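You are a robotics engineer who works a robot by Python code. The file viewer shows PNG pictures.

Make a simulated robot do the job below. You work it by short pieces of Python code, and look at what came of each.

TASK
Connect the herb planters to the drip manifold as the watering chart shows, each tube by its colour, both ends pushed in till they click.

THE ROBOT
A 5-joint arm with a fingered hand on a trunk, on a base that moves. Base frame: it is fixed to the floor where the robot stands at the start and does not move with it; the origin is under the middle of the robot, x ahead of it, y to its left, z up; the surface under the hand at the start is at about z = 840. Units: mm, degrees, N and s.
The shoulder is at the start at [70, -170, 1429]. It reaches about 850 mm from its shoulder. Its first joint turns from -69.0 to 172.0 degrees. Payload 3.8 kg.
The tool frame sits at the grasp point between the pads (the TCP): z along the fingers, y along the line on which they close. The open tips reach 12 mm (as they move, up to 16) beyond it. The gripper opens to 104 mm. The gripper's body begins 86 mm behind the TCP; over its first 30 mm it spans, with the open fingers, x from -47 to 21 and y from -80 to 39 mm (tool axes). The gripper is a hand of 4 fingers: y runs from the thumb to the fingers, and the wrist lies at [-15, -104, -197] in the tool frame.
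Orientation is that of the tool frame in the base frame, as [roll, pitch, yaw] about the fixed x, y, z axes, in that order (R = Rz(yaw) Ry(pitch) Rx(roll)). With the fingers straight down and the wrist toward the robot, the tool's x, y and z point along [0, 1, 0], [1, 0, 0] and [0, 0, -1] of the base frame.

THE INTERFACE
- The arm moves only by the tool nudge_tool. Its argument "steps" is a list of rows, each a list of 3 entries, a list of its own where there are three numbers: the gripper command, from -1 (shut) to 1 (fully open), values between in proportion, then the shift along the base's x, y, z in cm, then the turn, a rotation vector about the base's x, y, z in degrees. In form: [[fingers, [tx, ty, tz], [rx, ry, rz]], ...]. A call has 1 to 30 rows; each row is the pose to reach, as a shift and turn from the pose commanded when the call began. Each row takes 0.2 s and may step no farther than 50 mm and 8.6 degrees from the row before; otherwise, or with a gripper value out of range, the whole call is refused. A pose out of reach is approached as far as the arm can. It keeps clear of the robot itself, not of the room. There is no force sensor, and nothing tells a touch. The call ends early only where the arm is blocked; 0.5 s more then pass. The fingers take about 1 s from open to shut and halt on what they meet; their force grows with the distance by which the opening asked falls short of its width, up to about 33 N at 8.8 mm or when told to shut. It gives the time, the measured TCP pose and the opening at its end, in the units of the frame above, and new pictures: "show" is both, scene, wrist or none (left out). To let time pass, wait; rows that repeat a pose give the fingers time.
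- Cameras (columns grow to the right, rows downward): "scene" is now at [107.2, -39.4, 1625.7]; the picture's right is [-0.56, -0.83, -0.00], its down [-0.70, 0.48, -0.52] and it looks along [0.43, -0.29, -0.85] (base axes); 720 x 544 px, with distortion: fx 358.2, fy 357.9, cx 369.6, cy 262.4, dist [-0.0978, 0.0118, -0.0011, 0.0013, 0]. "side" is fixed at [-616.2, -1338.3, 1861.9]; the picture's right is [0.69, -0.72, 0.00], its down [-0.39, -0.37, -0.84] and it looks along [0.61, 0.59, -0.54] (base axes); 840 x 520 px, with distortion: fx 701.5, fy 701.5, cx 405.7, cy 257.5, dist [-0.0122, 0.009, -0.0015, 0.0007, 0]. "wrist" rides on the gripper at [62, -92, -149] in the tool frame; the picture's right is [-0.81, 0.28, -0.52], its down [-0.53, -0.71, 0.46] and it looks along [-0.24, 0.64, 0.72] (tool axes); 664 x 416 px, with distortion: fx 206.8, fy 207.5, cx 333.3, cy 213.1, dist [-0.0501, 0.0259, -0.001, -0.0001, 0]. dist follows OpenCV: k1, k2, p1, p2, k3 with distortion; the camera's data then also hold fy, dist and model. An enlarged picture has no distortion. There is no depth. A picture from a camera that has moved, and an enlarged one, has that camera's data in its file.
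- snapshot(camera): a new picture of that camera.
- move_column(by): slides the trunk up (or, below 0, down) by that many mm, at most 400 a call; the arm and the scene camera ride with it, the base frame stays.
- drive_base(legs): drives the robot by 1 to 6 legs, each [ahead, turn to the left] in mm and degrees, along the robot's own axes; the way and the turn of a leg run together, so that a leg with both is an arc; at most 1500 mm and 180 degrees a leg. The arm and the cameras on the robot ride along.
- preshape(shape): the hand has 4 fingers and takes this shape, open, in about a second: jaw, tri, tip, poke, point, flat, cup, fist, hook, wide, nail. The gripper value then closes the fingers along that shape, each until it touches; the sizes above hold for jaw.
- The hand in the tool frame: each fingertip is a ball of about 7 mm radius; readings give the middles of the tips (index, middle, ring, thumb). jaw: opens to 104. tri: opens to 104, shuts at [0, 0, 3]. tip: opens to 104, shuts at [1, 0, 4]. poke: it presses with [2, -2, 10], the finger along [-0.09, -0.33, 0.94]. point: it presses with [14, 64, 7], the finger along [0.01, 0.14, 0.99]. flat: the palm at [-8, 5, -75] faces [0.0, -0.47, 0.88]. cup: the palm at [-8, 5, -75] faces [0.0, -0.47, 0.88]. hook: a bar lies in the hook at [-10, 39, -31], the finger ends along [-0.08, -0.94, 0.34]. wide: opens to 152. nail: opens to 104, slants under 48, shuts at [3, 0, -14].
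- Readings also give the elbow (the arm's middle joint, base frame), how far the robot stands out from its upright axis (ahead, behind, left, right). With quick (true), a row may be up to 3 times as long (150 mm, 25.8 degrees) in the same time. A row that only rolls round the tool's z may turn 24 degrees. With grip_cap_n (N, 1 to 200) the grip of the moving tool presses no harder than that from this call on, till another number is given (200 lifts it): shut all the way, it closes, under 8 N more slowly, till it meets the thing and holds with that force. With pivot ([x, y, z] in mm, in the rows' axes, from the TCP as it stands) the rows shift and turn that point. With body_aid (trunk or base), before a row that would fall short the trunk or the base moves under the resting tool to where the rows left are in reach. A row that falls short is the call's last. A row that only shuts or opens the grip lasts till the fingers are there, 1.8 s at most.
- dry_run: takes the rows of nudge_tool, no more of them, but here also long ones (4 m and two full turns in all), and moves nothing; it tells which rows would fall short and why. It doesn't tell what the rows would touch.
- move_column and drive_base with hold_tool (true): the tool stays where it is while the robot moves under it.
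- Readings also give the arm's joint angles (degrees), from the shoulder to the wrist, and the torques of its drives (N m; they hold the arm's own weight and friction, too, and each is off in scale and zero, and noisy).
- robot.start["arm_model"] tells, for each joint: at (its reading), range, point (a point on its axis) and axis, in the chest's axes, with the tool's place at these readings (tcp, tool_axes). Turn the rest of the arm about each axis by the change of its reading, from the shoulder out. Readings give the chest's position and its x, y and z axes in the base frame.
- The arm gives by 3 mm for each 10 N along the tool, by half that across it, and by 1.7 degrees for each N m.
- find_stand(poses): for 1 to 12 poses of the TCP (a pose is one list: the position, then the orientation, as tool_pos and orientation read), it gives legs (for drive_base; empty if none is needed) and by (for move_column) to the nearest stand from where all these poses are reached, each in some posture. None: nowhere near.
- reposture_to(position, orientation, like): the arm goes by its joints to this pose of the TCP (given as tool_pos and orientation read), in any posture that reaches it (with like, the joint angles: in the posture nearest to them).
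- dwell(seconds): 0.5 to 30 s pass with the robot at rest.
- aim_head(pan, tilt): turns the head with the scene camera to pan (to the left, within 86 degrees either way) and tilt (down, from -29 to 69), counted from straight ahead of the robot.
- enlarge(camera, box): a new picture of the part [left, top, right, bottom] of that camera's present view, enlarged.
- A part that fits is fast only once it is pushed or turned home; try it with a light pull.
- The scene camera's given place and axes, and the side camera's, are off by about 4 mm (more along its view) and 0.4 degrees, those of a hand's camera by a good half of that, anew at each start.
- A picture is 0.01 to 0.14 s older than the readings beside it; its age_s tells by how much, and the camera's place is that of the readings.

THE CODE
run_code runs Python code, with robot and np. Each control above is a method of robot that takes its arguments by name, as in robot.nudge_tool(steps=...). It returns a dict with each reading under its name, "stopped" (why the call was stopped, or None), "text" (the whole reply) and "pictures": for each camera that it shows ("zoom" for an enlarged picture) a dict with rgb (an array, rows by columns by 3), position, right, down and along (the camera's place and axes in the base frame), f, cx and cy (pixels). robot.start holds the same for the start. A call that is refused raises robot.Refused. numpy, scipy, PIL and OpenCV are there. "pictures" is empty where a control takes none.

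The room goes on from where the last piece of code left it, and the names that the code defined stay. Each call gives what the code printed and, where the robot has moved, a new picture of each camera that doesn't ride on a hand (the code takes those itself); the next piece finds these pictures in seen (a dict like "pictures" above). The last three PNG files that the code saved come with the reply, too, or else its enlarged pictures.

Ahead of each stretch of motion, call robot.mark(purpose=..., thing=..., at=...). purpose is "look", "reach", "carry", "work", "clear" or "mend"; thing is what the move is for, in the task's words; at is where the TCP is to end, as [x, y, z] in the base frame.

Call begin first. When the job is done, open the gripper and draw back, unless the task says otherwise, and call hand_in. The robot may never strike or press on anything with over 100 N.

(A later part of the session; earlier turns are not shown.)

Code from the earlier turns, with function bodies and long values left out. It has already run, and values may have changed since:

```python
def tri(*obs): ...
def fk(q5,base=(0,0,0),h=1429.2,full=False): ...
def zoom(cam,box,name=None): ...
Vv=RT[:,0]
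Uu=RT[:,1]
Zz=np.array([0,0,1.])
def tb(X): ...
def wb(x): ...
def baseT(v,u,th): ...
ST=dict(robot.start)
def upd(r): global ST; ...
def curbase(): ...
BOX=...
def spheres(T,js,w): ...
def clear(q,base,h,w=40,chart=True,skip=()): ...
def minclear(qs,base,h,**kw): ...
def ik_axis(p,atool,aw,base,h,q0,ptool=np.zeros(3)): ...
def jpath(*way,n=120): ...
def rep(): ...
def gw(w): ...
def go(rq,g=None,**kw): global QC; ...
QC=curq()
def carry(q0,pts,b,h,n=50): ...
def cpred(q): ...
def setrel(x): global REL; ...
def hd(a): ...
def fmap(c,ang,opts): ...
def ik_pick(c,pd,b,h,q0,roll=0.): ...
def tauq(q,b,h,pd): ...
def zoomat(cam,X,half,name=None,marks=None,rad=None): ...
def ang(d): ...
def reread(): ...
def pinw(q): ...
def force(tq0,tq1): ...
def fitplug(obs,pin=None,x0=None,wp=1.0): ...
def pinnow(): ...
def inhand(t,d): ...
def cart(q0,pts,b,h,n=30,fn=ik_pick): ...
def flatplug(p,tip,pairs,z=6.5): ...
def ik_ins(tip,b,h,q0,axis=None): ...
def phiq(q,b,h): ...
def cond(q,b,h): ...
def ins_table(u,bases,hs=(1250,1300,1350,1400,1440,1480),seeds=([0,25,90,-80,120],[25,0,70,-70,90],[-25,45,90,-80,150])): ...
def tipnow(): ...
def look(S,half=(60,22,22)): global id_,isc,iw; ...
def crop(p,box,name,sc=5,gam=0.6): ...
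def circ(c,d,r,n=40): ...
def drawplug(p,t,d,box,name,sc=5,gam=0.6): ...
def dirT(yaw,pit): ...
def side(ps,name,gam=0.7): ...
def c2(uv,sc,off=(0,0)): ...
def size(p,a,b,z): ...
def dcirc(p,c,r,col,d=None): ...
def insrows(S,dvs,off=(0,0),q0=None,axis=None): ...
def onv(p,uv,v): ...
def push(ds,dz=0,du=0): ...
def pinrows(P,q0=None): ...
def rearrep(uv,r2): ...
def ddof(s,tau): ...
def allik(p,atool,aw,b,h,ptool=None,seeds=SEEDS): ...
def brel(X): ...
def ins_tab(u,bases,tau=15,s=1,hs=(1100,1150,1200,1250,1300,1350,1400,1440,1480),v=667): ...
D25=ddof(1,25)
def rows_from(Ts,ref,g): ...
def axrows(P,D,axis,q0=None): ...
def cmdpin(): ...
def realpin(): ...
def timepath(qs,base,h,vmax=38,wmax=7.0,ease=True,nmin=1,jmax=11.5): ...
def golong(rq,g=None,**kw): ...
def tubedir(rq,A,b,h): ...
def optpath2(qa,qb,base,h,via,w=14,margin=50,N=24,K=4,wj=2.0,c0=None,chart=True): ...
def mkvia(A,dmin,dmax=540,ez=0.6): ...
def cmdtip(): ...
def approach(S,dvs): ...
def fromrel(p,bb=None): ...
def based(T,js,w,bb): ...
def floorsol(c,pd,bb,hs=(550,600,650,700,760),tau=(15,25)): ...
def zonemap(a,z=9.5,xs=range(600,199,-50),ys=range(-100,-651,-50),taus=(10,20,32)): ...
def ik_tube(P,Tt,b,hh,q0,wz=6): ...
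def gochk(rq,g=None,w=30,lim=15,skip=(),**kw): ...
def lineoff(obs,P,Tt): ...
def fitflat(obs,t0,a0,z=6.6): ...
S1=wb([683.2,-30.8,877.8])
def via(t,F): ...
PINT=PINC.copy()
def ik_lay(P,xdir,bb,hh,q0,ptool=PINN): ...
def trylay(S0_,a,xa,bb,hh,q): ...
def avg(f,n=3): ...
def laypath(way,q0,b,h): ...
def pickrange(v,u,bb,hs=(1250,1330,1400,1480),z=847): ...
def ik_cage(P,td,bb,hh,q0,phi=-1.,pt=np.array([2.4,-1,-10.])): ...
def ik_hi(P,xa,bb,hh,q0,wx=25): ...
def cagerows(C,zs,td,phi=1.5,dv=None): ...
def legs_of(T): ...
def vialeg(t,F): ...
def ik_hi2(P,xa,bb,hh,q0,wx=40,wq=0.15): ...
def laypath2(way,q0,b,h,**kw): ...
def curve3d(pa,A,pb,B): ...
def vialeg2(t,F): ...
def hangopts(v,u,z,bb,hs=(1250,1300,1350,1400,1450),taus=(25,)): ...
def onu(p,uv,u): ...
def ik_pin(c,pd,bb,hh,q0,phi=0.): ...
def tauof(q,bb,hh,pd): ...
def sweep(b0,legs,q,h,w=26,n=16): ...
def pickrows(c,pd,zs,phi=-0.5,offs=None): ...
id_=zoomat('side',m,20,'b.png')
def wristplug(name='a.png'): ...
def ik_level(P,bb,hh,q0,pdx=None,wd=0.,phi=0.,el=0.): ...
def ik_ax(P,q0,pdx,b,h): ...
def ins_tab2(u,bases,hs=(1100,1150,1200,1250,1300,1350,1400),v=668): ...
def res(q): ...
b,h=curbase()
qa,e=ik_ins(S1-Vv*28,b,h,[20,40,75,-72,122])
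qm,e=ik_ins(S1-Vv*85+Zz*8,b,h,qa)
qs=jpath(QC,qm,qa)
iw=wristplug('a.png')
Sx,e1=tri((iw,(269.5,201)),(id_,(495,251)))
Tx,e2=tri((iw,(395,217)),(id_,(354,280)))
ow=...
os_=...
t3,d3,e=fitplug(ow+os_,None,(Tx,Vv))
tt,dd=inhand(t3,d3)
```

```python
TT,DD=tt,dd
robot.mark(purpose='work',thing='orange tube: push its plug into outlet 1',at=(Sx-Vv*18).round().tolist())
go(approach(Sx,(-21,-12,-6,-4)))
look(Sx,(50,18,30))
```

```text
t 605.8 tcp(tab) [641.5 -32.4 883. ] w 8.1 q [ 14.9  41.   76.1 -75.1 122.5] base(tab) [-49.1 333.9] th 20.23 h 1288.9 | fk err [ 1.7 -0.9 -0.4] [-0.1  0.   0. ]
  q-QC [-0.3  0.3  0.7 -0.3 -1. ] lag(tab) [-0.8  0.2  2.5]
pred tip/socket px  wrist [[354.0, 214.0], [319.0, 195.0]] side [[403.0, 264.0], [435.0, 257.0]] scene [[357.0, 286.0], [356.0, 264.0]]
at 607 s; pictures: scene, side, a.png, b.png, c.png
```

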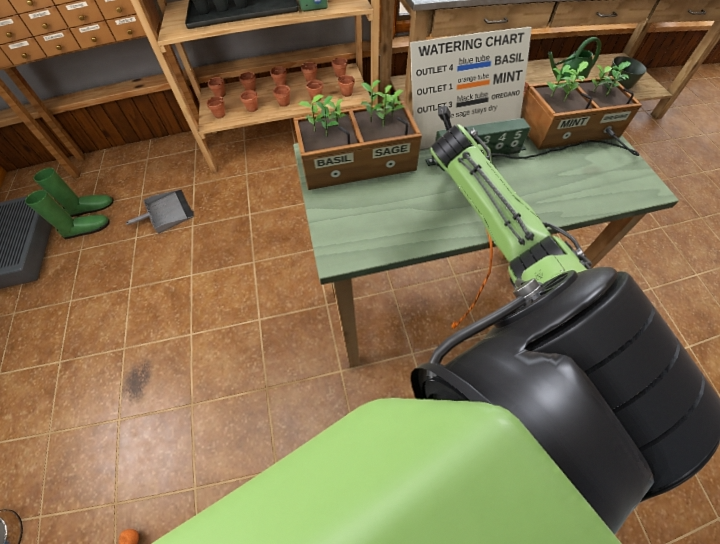

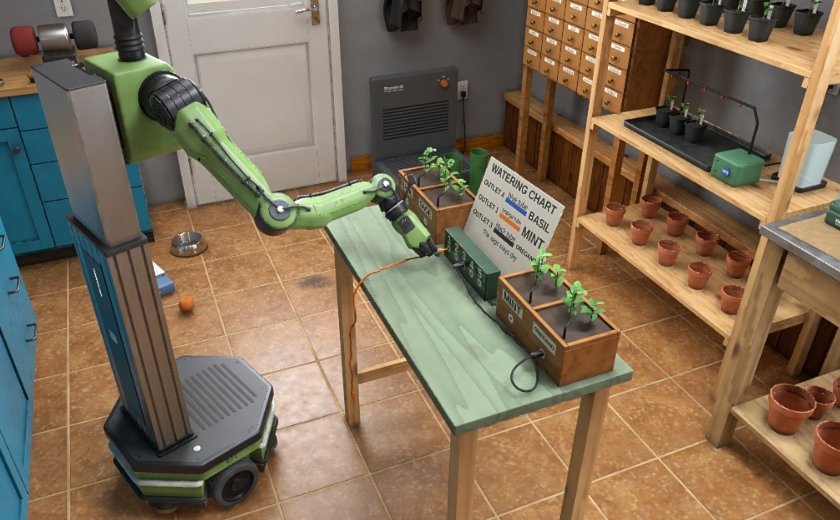

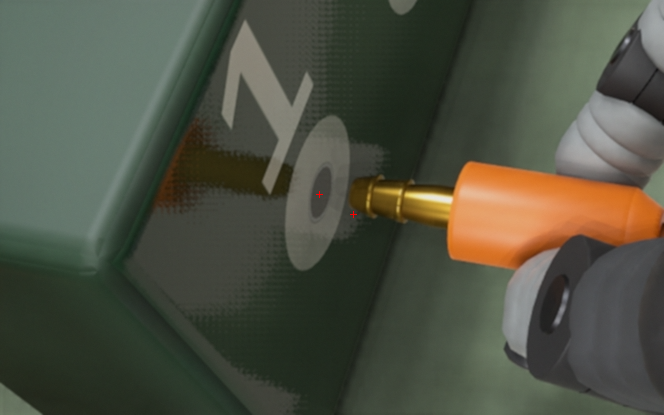

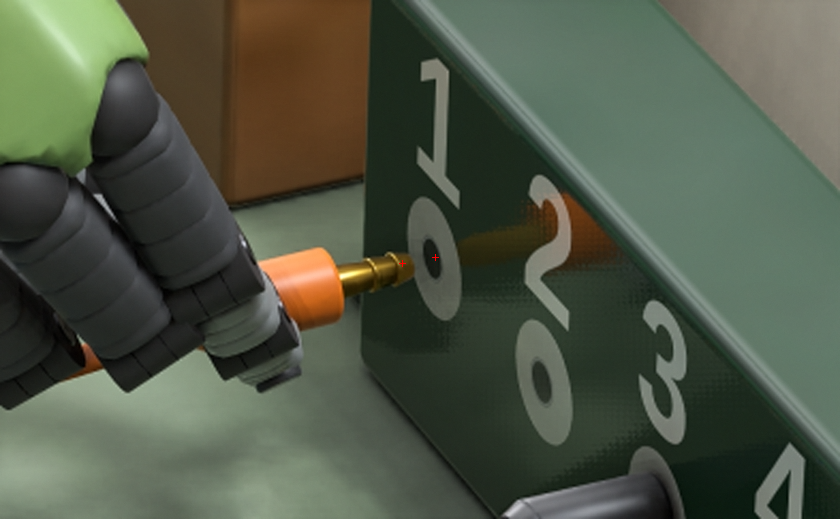

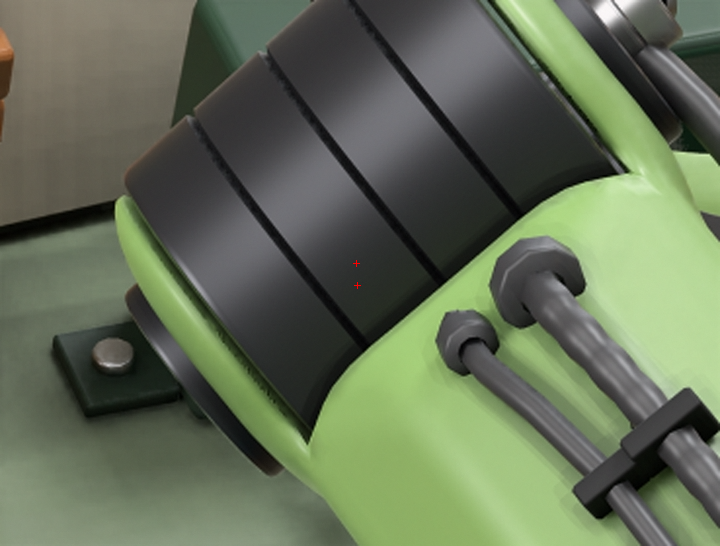

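```python
Sx,e1=tri((iw,(320,193)),(id_,(433,259)));Tx,e2=tri((iw,(352,192)),(id_,(413,266)))
print('hole',tb(Sx).round(1),e1,'tip',tb(Tx).round(1),e2,'diff',tb(Sx-Tx).round(1))
tq0=ST['joint torques']
go(insrows(cmdtip()+(Sx-Tx),(-1.5,2,6,9,10)));print('F',tb(force(tq0,ST['joint torques'])).round(1),ST['fingertips'])
look(Sx,(50,18,30))
```

```text
hole [683.8 -31.  877.9] [0.3, 0.3] tip [679.3 -31.9 878. ] [0.2, 0.2] diff [ 4.4  1.  -0.1]
t 612.1 tcp(tab) [656.  -33.1 882.3] w 6.9 q [ 18.2  40.1  71.9 -73.4 120.9] base(tab) [-51.6 334. ] th 20.22 h 1289.3 | fk err [-1.4  1.1  0.1] [ 0.1  0.1 -0. ]
  q-QC [-0.5  0.3  0.9 -0.3 -0.8] lag(tab) [-1.8 -0.6  2.1]
F [-5.7  0.8  1.6] [[0.8, 11.7, 4.9], [-8.5, -1.5, -57.0], [-25.1, -3.7, -65.0], [-0.6, -10.6, 2.7]]
pred tip/socket px  wrist [[302.0, 207.0], [365.0, 205.0]] side [[448.0, 259.0], [404.0, 266.0]] scene [[346.0, 265.0], [368.0, 288.0]]
at 614 s; pictures: scene, side, a.png, b.png, c.png
```

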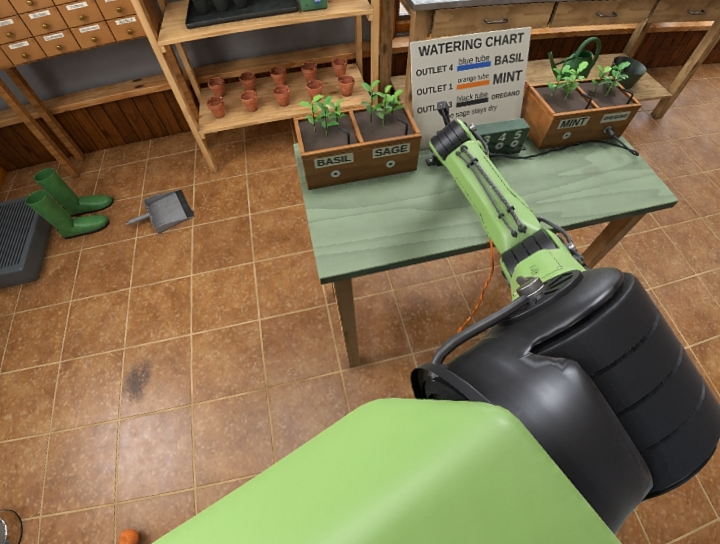

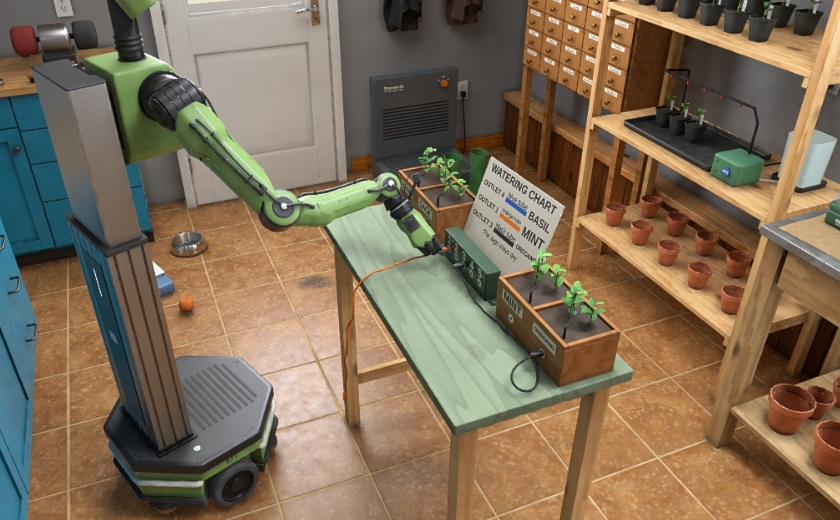

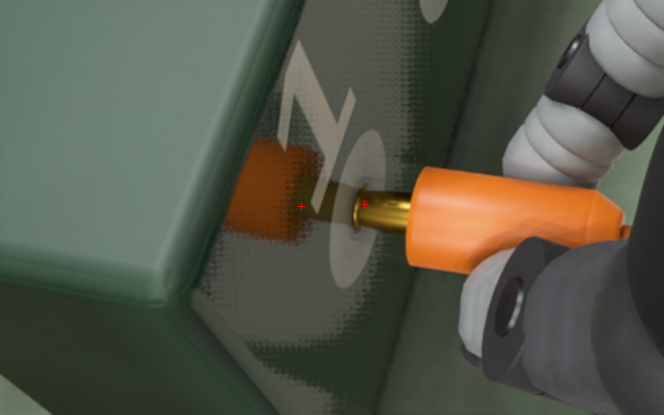

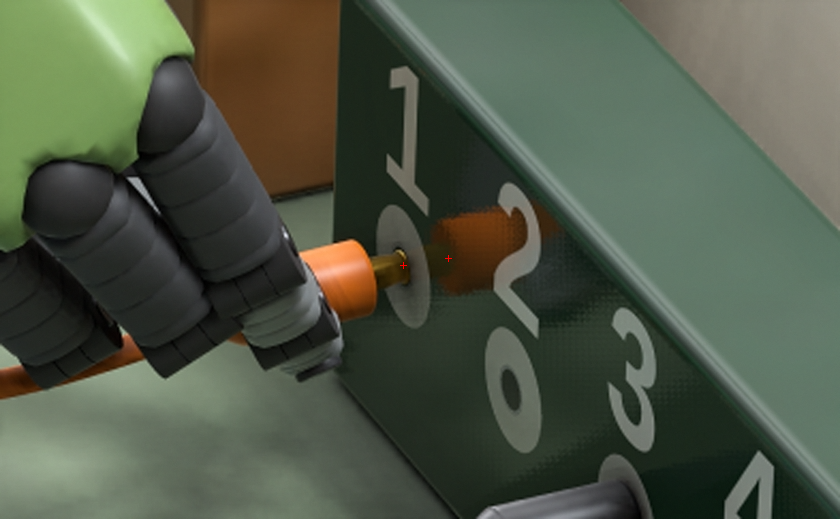

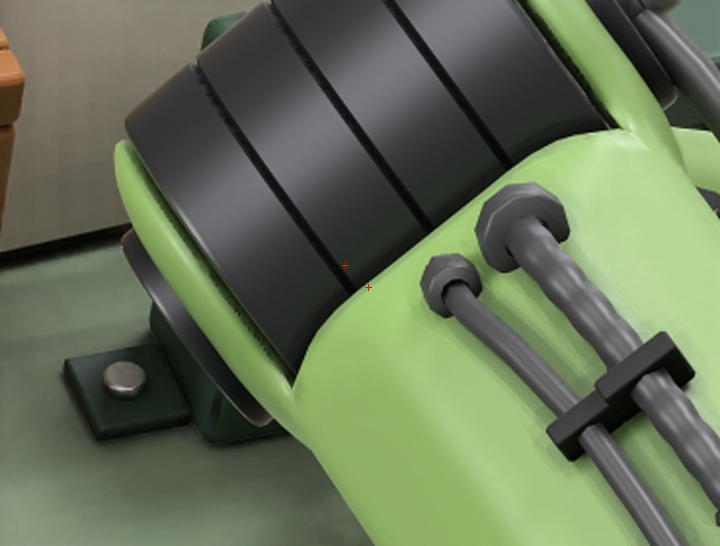

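```python
t0=cmdtip()
rq=np.vstack([QC,insrows(t0,(3,))[0],insrows(t0+Uu*0.6,(7,))[0],insrows(t0+Uu*1.2,(11,))[0],insrows(t0+Uu*1.5,(14,))[0],insrows(t0+Uu*1.5,(15,))[0]])
go(rq,g=-1,grip_cap_n=22);print('F',tb(force(tq0,ST['joint torques'])).round(1),ST['fingertips'])
look(Sx,(50,18,30))
```

```text
t 616.2 tcp(tab) [663.  -31.8 883.6] w 6.0 q [ 21.7  39.1  67.6 -72.6 119.3] base(tab) [-53.1 334.1] th 20.20 h 1290.4 | fk err [ 0.7 -0.1 -1.4] [0.1 0.3 0.1]
  q-QC [-0.8  0.3  1.5 -1.5 -0.6] lag(tab) [-5.8 -0.9  0.8]
F [-23.    1.2   6.8] [[0.9, 11.1, 3.4], [-8.4, -1.2, -58.5], [-25.2, -4.1, -66.1], [-3.7, -9.6, 2.1]]
pred tip/socket px  wrist [[279.0, 205.0], [394.0, 207.0]] side [[451.0, 243.0], [373.0, 266.0]] scene [[337.0, 253.0], [374.0, 301.0]]
at 616 s; pictures: scene, side, a.png, b.png, c.png
```

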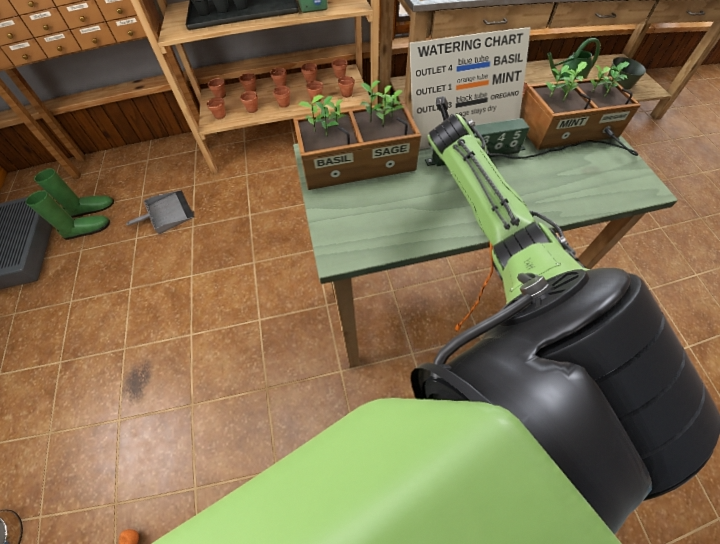

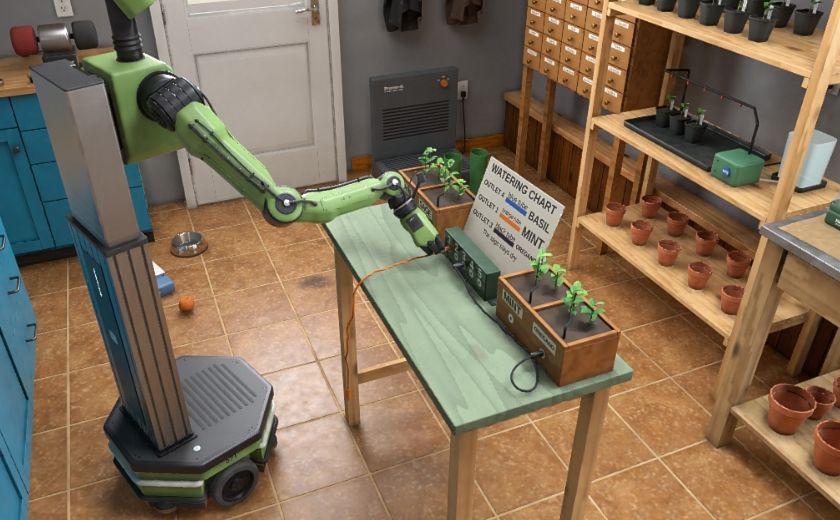

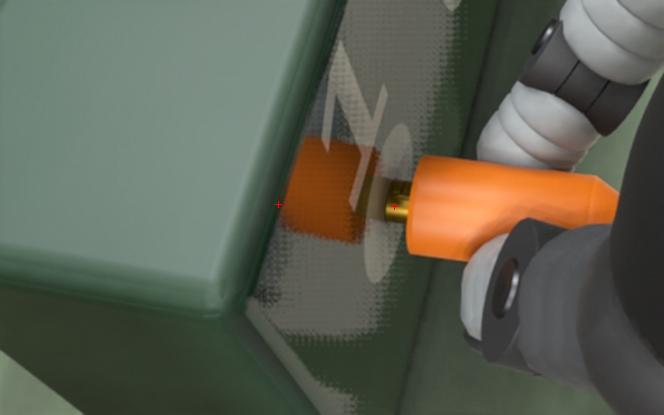

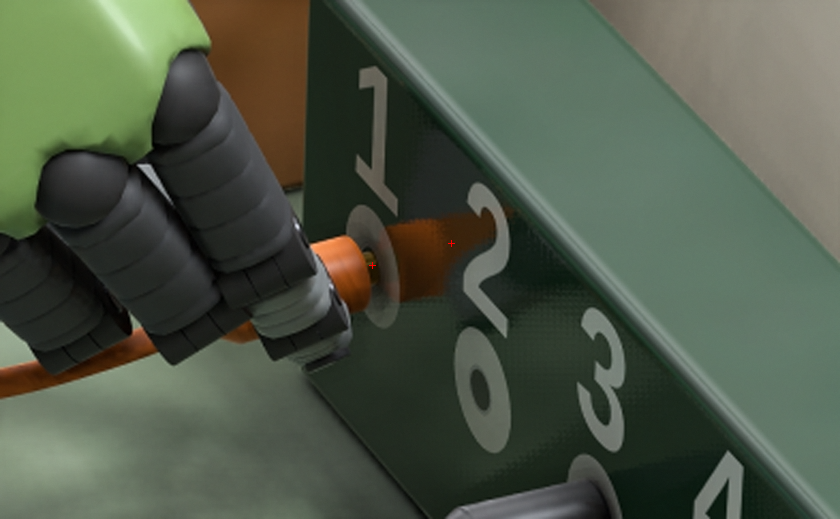

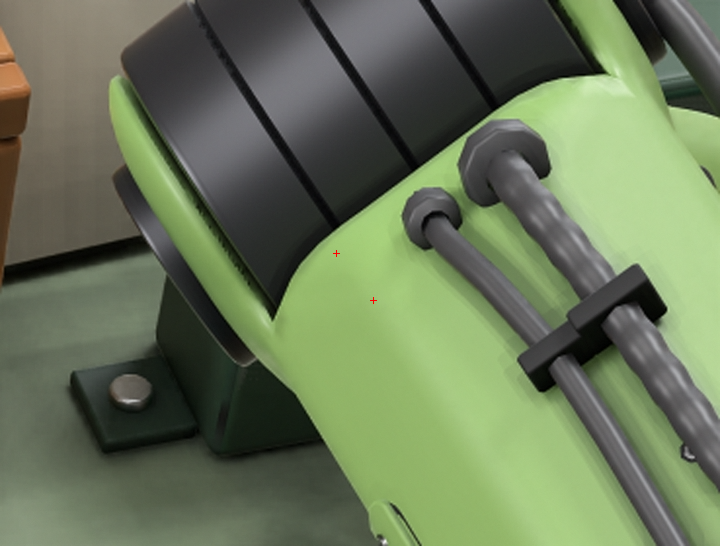

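```python
t0=cmdtip()
go(insrows(t0+Zz*0.6+Uu*0.4,(2,3.5,4.2)));print('F',tb(force(tq0,ST['joint torques'])).round(1),ST['fingertips'])
look(Sx,(50,18,30))
```

```text
t 617.3 tcp(tab) [669.6 -31.7 883.6] w 6.0 q [ 22.8  38.9  66.1 -71.9 118.8] base(tab) [-52.8 334.1] th 20.24 h 1290.3 | fk err [-0.8  0.4 -1.3] [-0.1  0.2  0. ]
  q-QC [-0.8  0.4  1.3 -1.3 -0.6] lag(tab) [-5.6 -1.8  0.5]
F [-21.4  -0.9   6.8] [[0.9, 11.1, 3.4], [-8.4, -1.2, -58.5], [-25.2, -4.1, -66.1], [-6.3, -9.2, 2.1]]
pred tip/socket px  wrist [[253.0, 199.0], [414.0, 207.0]] side [[469.0, 243.0], [357.0, 274.0]] scene [[327.0, 245.0], [375.0, 312.0]]
at 618 s; pictures: scene, side, a.png, b.png, c.png
```

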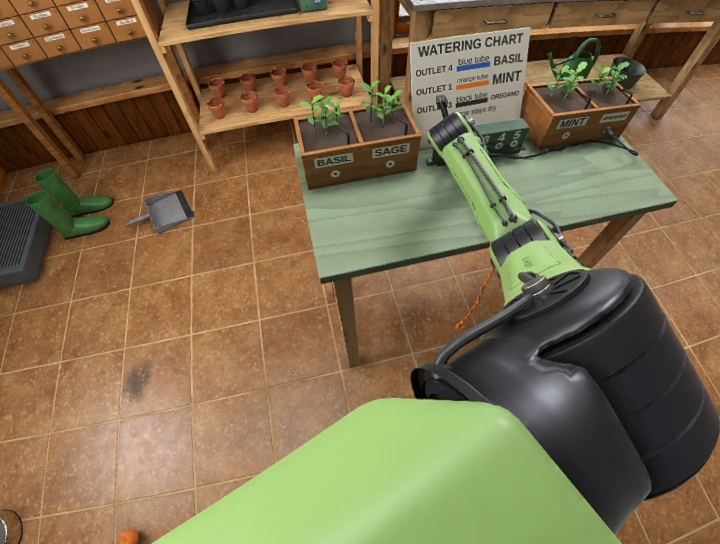

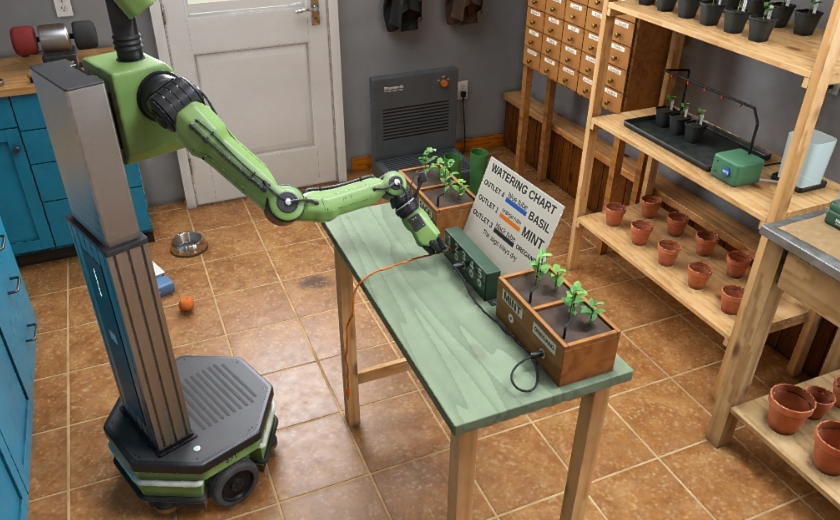

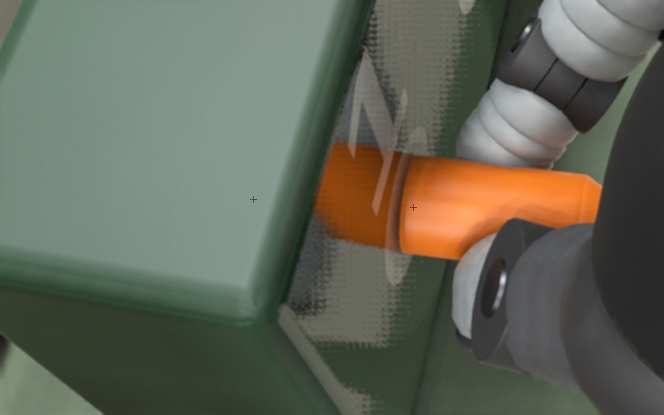

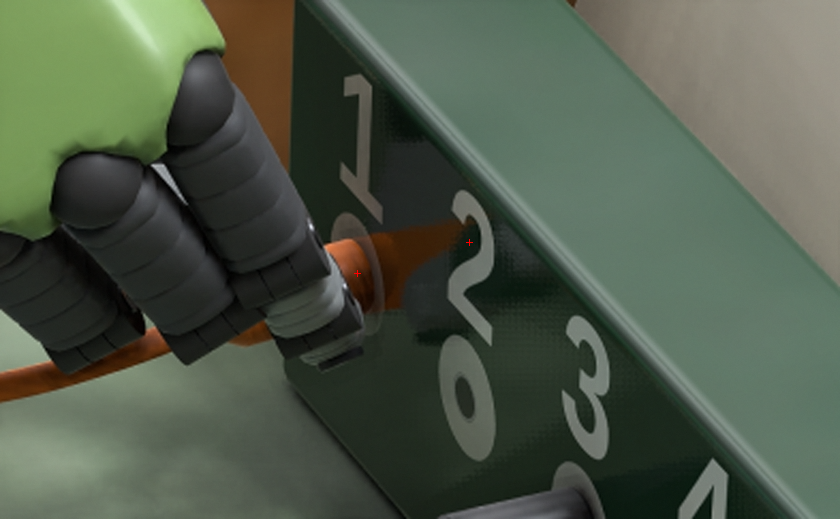

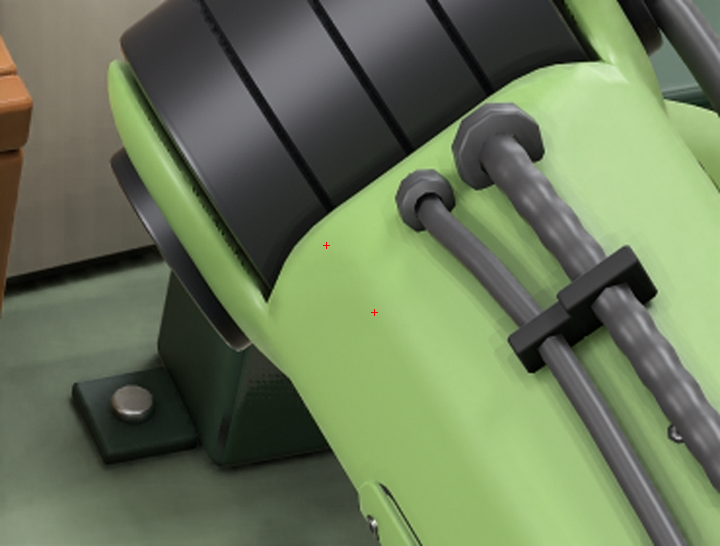

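```python
t0=cmdtip()
go(insrows(t0-Uu*1.0,(-5,-10,-13,-14)));print('F',tb(force(tq0,ST['joint torques'])).round(1),ST['fingertips'])
look(Sx,(50,18,30))
```

```text
t 619.3 tcp(tab) [665.6 -31.2 884.7] w 5.9 q [ 20.1  39.7  69.8 -72.5 120.4] base(tab) [-48.8 334.1] th 20.30 h 1289.6 | fk err [ 0.6 -0.1  0.4] [-0.2 -0.1 -0. ]
  q-QC [ 0.1  0.3  0.3  0.1 -0.7] lag(tab) [ 1.5 -0.9  3.9]
F [ 9.8 -2.7 -2.4] [[2.5, 10.9, 4.6], [-8.4, -1.2, -58.5], [-25.2, -4.1, -66.1], [-2.7, -10.2, 1.8]]
pred tip/socket px  wrist [[265.0, 204.0], [402.0, 208.0]] side [[463.0, 245.0], [373.0, 281.0]] scene [[331.0, 246.0], [374.0, 306.0]]
at 619 s; pictures: scene, side, a.png, b.png, c.png
```

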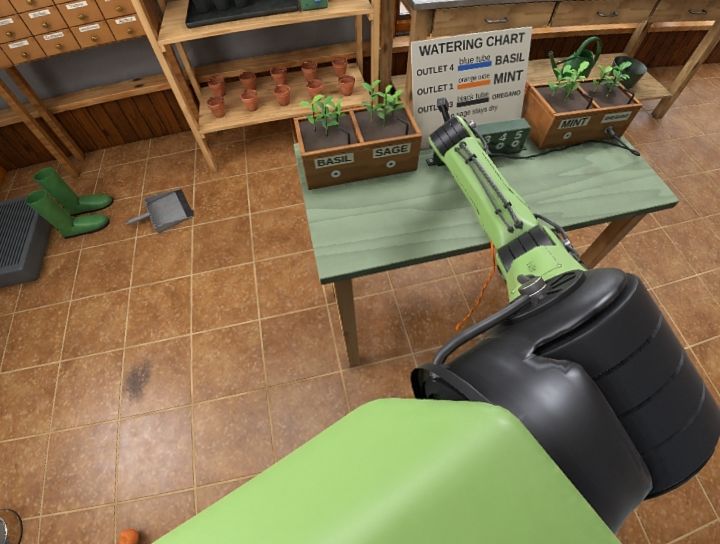

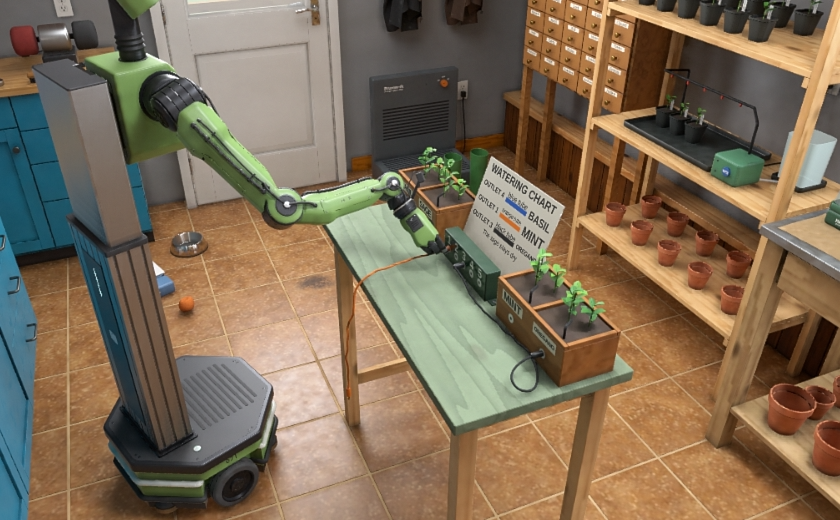

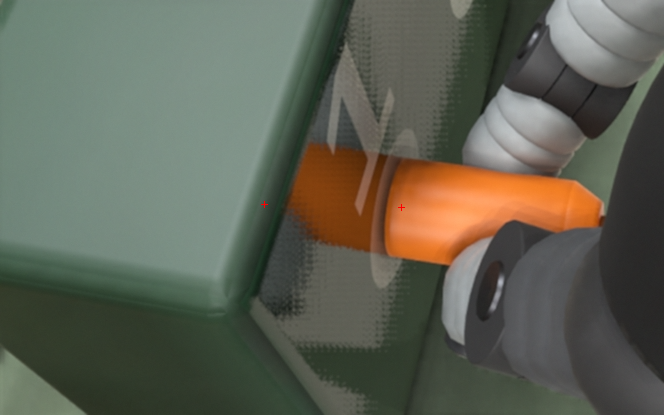

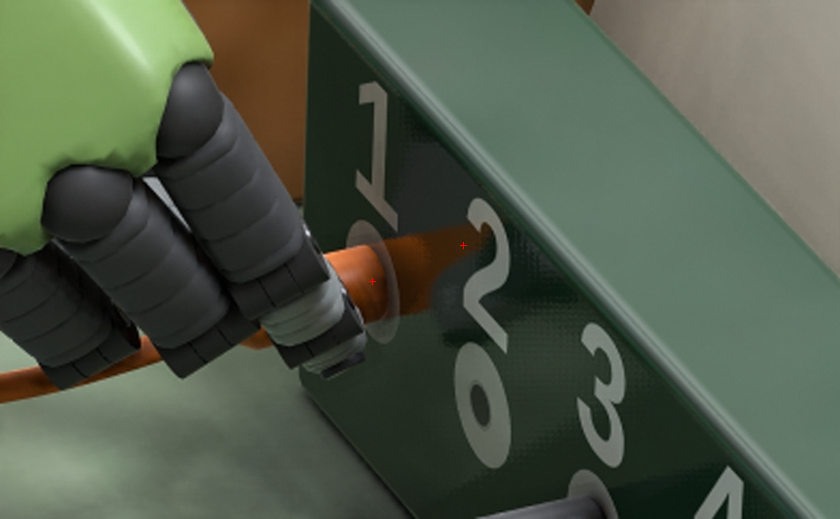

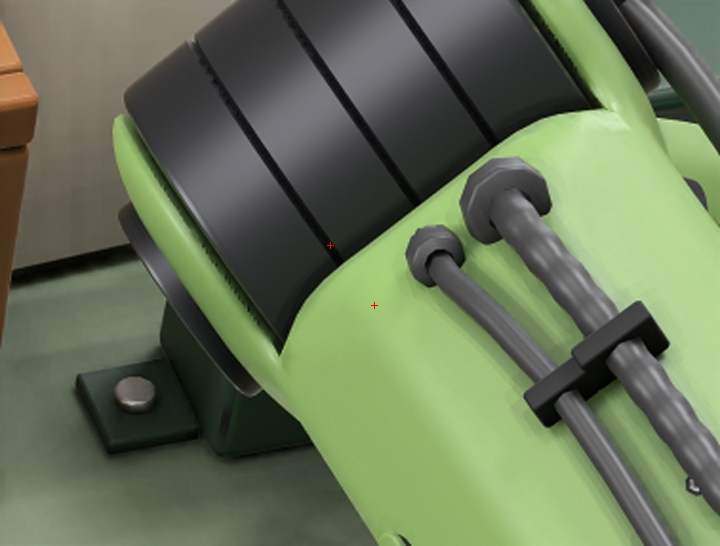

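```python
robot.mark(purpose='clear',thing='orange plug in outlet 1',at=wb([590,-25,950]).round().tolist())
b,h=curbase();T=fk(QC,b,h);p0=cmdpin()+Vv*3
rq=pinrows([p0,p0,p0-T[:3,2]*12,p0-T[:3,2]*35,p0-T[:3,2]*60-Vv*5,p0-T[:3,2]*72-Vv*10]);print(rq.round())
go(rq,g=[gw(18),gw(27),gw(27),gw(27),gw(27),gw(27)],grip_cap_n=10)
iw=zoomat('wrist',S1,60,'a.png');id_=zoom('side',[300,230,480,420],'b.png');isc=zoom('scene',[420,230,540,350],'c.png')
```

```text
[[ 21.  39.  68. -72. 121.]
 [ 21.  39.  68. -72. 121.]
 [ 19.  40.  72. -75. 121.]
 [ 16.  42.  79. -79. 122.]
 [ 12.  45.  87. -84. 124.]
 [  9.  46.  91. -87. 125.]]
t 621.8 tcp(tab) [612.7 -36.2 940.7] w 26.0 q [  9.2  46.8  91.7 -87.4 124.3] base(tab) [-49.2 334.5] th 20.24 h 1290.1 | fk err [0.9 0.3 2.2] [ 0.  -0.   0.1]
  q-QC [-0.3  0.3  0.8 -0.4 -0.8] lag(tab) [-1.3  0.8  3. ]
at 622 s; pictures: scene, side, a.png, b.png, c.png
```

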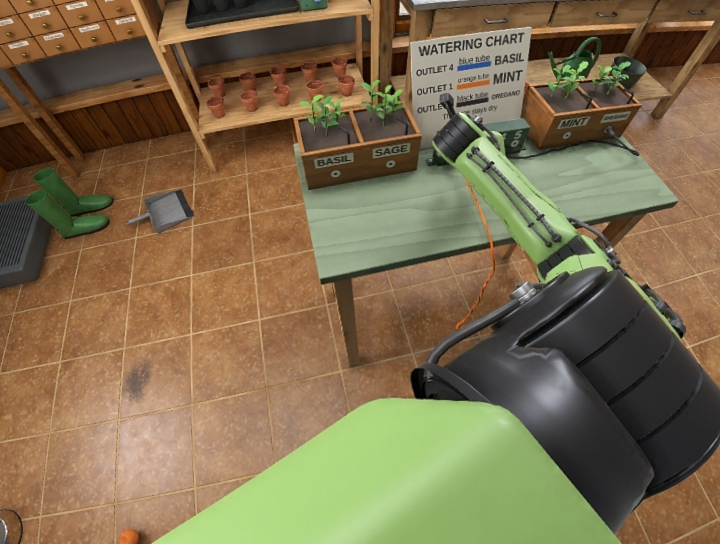

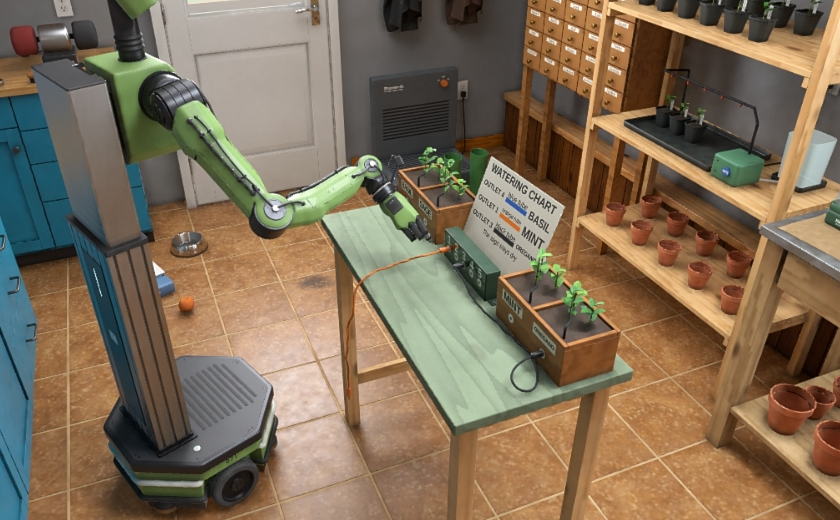

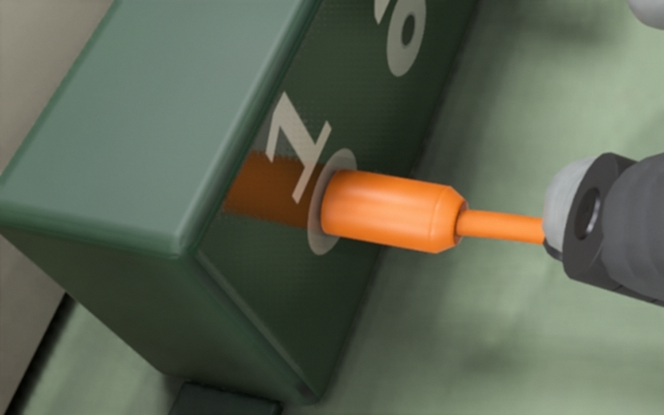

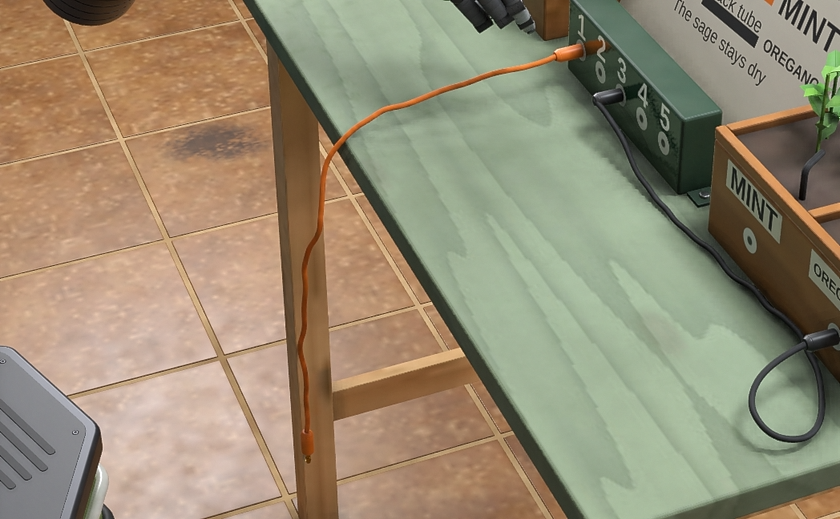

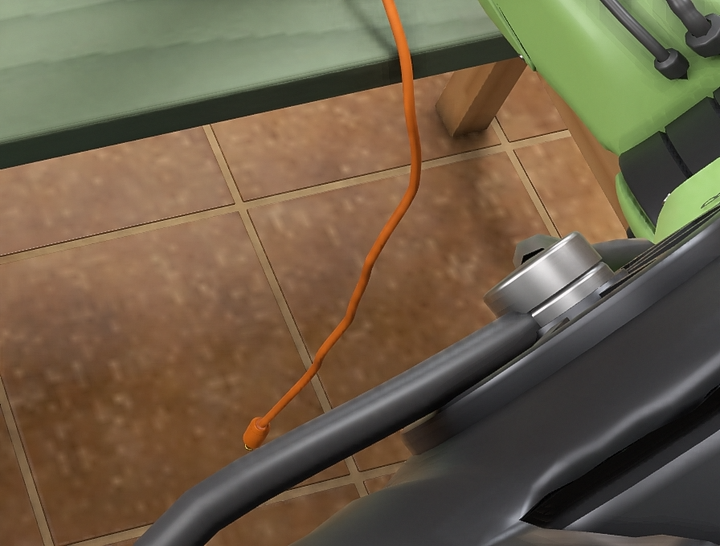

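```python
X,e=tri((id_,(308,442)),(isc,(256,434)));print(tb(X).round(),e)
HP=X+Zz*3.5
def hangopts(P,bb,hs,taus=(25,)):
    bq=baseT(*bb);o=[]
    for hh in hs:
      for ta in taus:
        for q in allik(P,ddof(1,ta),-Zz,bq,hh,ptool=PINT,seeds=([-43,30,80,37,-52],[-50,50,100,30,-30],[-30,10,70,40,-70])):
            T=fk(q,bq,hh);c=clear(q,bq,hh,w=24)
            if q[0]>-63 and q[1]>1: o.append('   h%d tau%d q %s approach %.0f tab %s'%(hh,ta,q.round().astype(int),ang(T[:3,2]),c['table']))
    print(bb);print('\n'.join(o))
for bb in [(-49,334,20.2),(-49,334,5),(-20,250,10),(0,200,15)]:
    hangopts(HP,bb,(890,940,990,1040,1090))
DD_old=DD;DD=D25
ins_tab2(-365,[(-49,334,0),(20,300,0),(20,250,5),(20,200,10),(20,150,15)],hs=(1200,1250,1300,1350,1400))
```

```text
[382. -24. 462.] [0.5, 0.5]
(-49, 334, 20.2)
   h890 tau25 q [-50  69  68  70 -35] approach 28 tab (223, 14)
   h940 tau25 q [-45  58  69  58 -35] approach 14 tab (256, 15)
   h990 tau25 q [-39  48  67  50 -37] approach 1 tab (278, 15)
   h1040 tau25 q [-32  38  59  46 -40] approach -10 tab (285, 1)
   h1090 tau25 q [-22  31  45  48 -44] approach -18 tab (286, 14)
(-49, 334, 5)
   h890 tau25 q [-40  62  96  27 -28] approach -4 tab (282, 1)
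   h940 tau25 q [-34  45  95  14 -36] approach -20 tab (285, 3)
   h990 tau25 q [-28  34  88  13 -43] approach -29 tab (283, 3)
   h1040 tau25 q [-22  27  76  17 -48] approach -33 tab (281, 3)
   h1090 tau25 q [-15  21  59  25 -52] approach -37 tab (280, 3)
(-20, 250, 10)
   h890 tau25 q [-48  64 102  32 -35] approach 11 tab (270, 0)
   h940 tau25 q [-43  43 103  16 -42] approach -9 tab (285, 1)
   h990 tau25 q [-37  30  95  14 -49] approach -20 tab (286, 3)
   h1040 tau25 q [-31  23  84  18 -54] approach -25 tab (284, 3)
   h1090 tau25 q [-24  18  68  26 -57] approach -28 tab (283, 3)
(0, 200, 15)
   h890 tau25 q [-54  66 104  36 -40] approach 23 tab (237, 14)
   h940 tau25 q [-49  43 105  19 -46] approach -0 tab (280, 1)
   h990 tau25 q [-42  28  98  17 -52] approach -12 tab (286, 1)
   h1040 tau25 q [-36  21  87  21 -57] approach -18 tab (286, 3)
   h1090 tau25 q [-29  16  72  28 -60] approach -22 tab (285, 3)
(-49, 334, 0)

(20, 300, 0)

(20, 250, 5)
   h1200 phi 2 q [ 43  43  46 -62  81] cond 0.57  tab (30, 10) pl (5, 7)
   h1250 phi 0 q [ 46  41  33 -52  80] cond 0.97  tab (30, 10) pl (5, 7)
(20, 200, 10)
   h1200 phi 7 q [ 27  48  65 -71  92] cond 0.33  tab (29, 10) pl (5, 7)
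   h1250 phi 4 q [ 28  45  57 -64  93] cond 0.37  tab (29, 10) pl (5, 7)
   h1300 phi 1 q [ 30  42  45 -55  93] cond 0.49  tab (30, 10) pl (5, 7)
(20, 150, 15)
   h1200 phi 10 q [ 16  52  77 -79 102] cond 0.34  tab (28, 10) pl (5, 7)
   h1250 phi 7 q [ 16  49  70 -72 104] cond 0.32  tab (29, 10) pl (5, 7)
   h1300 phi 3 q [ 17  46  61 -64 104] cond 0.31  tab (29, 10) pl (5, 7)
   h1350 phi 0 q [ 21  42  49 -55 103] cond 0.4  tab (30, 10) pl (5, 7)
   h1400 phi -4 q [ 31  39  25 -39  99] cond 1.1  tab (30, 7) pl (5, 7)
at 622 s; pictures: none, as the robot has not moved
```

```python
b,h=curbase();bt=baseT(15,175,13);hP=1020
qg,e=ik_axis(HP,D25,-Zz,bt,hP,[-38,24,92,20,-55],PINT);Tg=fk(qg,bt,hP);ap=Tg[:3,2]*[1,1,0];ap/=np.linalg.norm(ap);print(qg.round(),e,ang(ap))
qp,e=ik_axis(HP-ap*60,D25,-Zz,bt,hP,qg,PINT);print(qp.round(),e)
BOX['tubeO']=([370,-45,430],[440,-5,868])
qs=optpath2(QC,qp,b,h,None,w=30,margin=50)
print(minclear(qs,b,h,w=30));print([(tb(fk(q,b,h)[:3,3]).round().tolist(),q.round().tolist()) for q in qs[::20]])
d=np.array([15+49.2,175-334.5]);a1=np.degrees(np.arctan2(d[1],d[0]))-20.24;L=np.linalg.norm(d)
legs=[[0,round(a1,1)],[round(L),0],[0,round(13-20.24-a1,1)]];print(legs);print(sweep(b,legs,qp,h,w=30))
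print(min(clear(qp,bt,x,w=30)['tubeO'] for x in np.arange(hP,1291,20)))
X,r=spheres(*fk(qp,(0,0,0),h,True),30);print('radius',(np.hypot(X[:,0],X[:,1])+r).max())
```

```text
[-38.  16.  95.  14. -61.] 5.295945124231277e-06 -21.266043684626716
[-45.  10.  97.  18. -67.] 3.5929382625522448e-06
{'table': (47, 7), 'plR': (225, 6), 'plL': (86, 10), 'man': (58, 10), 'plantsR': (248, 6), 'plantsL': (107, 4), 'legR': (444, 11), 'legL': (90, 7), 'barR': (832, 7), 'barL': (534, 7), 'tubeO': (109, 10), 'chart': (163, 10)}
[([615.0, -36.0, 940.0], [9.0, 46.0, 91.0, -87.0, 125.0]), ([562.0, 29.0, 923.0], [-5.0, 49.0, 108.0, -80.0, 100.0]), ([502.0, 93.0, 909.0], [-18.0, 51.0, 121.0, -70.0, 73.0]), ([430.0, 154.0, 902.0], [-29.0, 50.0, 132.0, -59.0, 43.0]), ([368.0, 192.0, 865.0], [-39.0, 40.0, 133.0, -40.0, 7.0]), ([327.0, 197.0, 791.0], [-44.0, 24.0, 117.0, -10.0, -32.0])]
[[0, np.float64(-88.3)], [172, 0], [0, np.float64(81.1)]]
({'table': (111, 11), 'plR': (459, 10), 'plL': (358, 7), 'man': (358, 7), 'plantsR': (523, 10), 'plantsL': (415, 11), 'legR': (434, 10), 'legL': (159, 7), 'barR': (680, 10), 'barL': (534, 7), 'tubeO': (37, 7), 'chart': (436, 7)}, (array([ 15., 175.]), np.float64(13.0)))
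(37, 7)
radius 368.0558264635935
at 622 s; pictures: none, as the robot has not moved
```

```python
robot.mark(purpose='reach',thing='orange tube: its second plug, hanging before the table',at=Tg[:3,3].round().tolist())
gochk(timepath(qs,b,h,wmax=8),g=gw(40),w=30)
upd(robot.drive_base(legs=legs));rep()
b,h=curbase();print(min(clear(QC,b,x,w=40)['tubeO'] for x in np.arange(hP,1291,20)),tb(fk(QC,b,hP)[:3,3]).round())
```

```text
t 627.8 tcp(tab) [278.2 199.7 740.2] w 36.6 q [-45.2   9.7  97.6  17.9 -67.9] base(tab) [-49.5 334.6] th 20.24 h 1290.1 | fk err [-0.2 -0.  -0.7] [-0. -0.  0.]
  q-QC [-0.3  0.1  0.5 -0.4 -0.8] lag(tab) [-0.8 -0.4  1.7]
t 636.5 tcp(tab) [322.8   0.2 739.5] w 36.6 q [-45.2   9.7  97.5  18.1 -67.9] base(tab) [ 14.  175.8] th 12.98 h 1290.8 | fk err [-0.8  0.6  0.7] [ 0.  -0.  -0.1]
(40, 7) [323.   1. 468.]
at 637 s; pictures: scene, side
```

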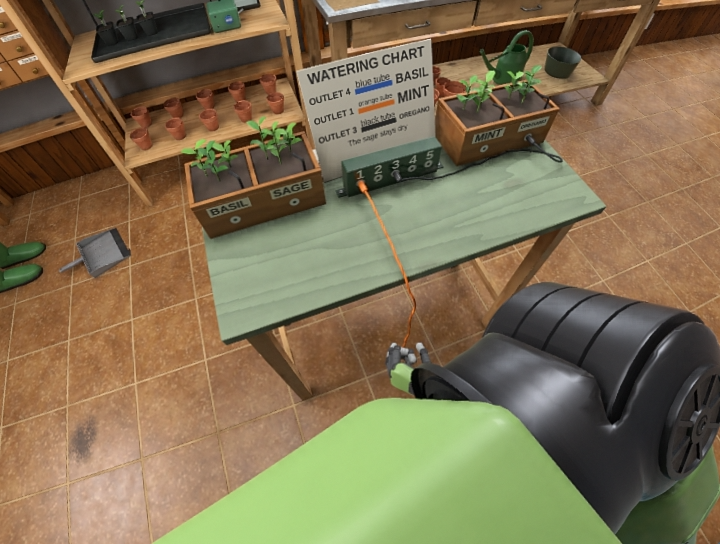

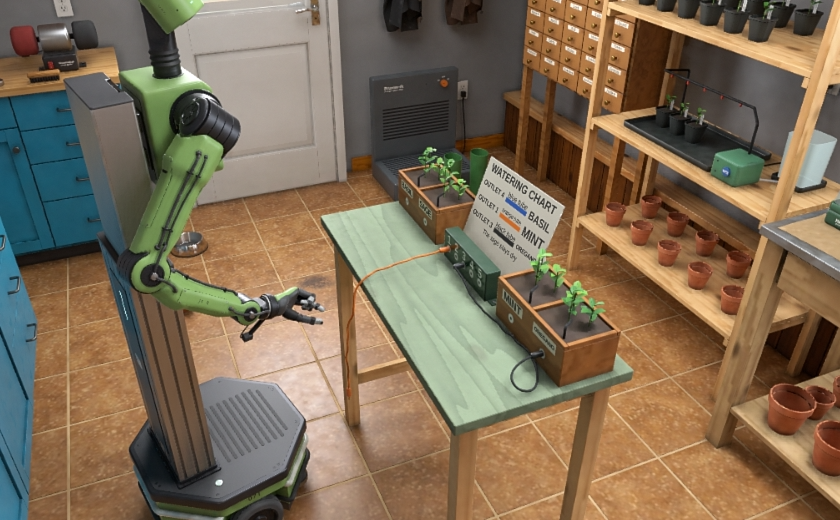

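```python
upd(robot.move_column(by=-271));rep()
iw=zoomat('wrist',HP-Zz*10,60,'a.png');id_=zoomat('side',HP-Zz*10,26,'b.png');isc=zoomat('scene',HP-Zz*10,30,'c.png')
```

```text
t 643.3 tcp(tab) [321.8   0.2 468.6] w 36.6 q [-44.9   9.5  96.9  18.4 -68. ] base(tab) [ 14.2 175.7] th 12.92 h 1021.2 | fk err [ 0.2 -0.  -0.3] [0.1 0.1 0. ]
at 645 s; pictures: scene, side, a.png, b.png, c.png
```

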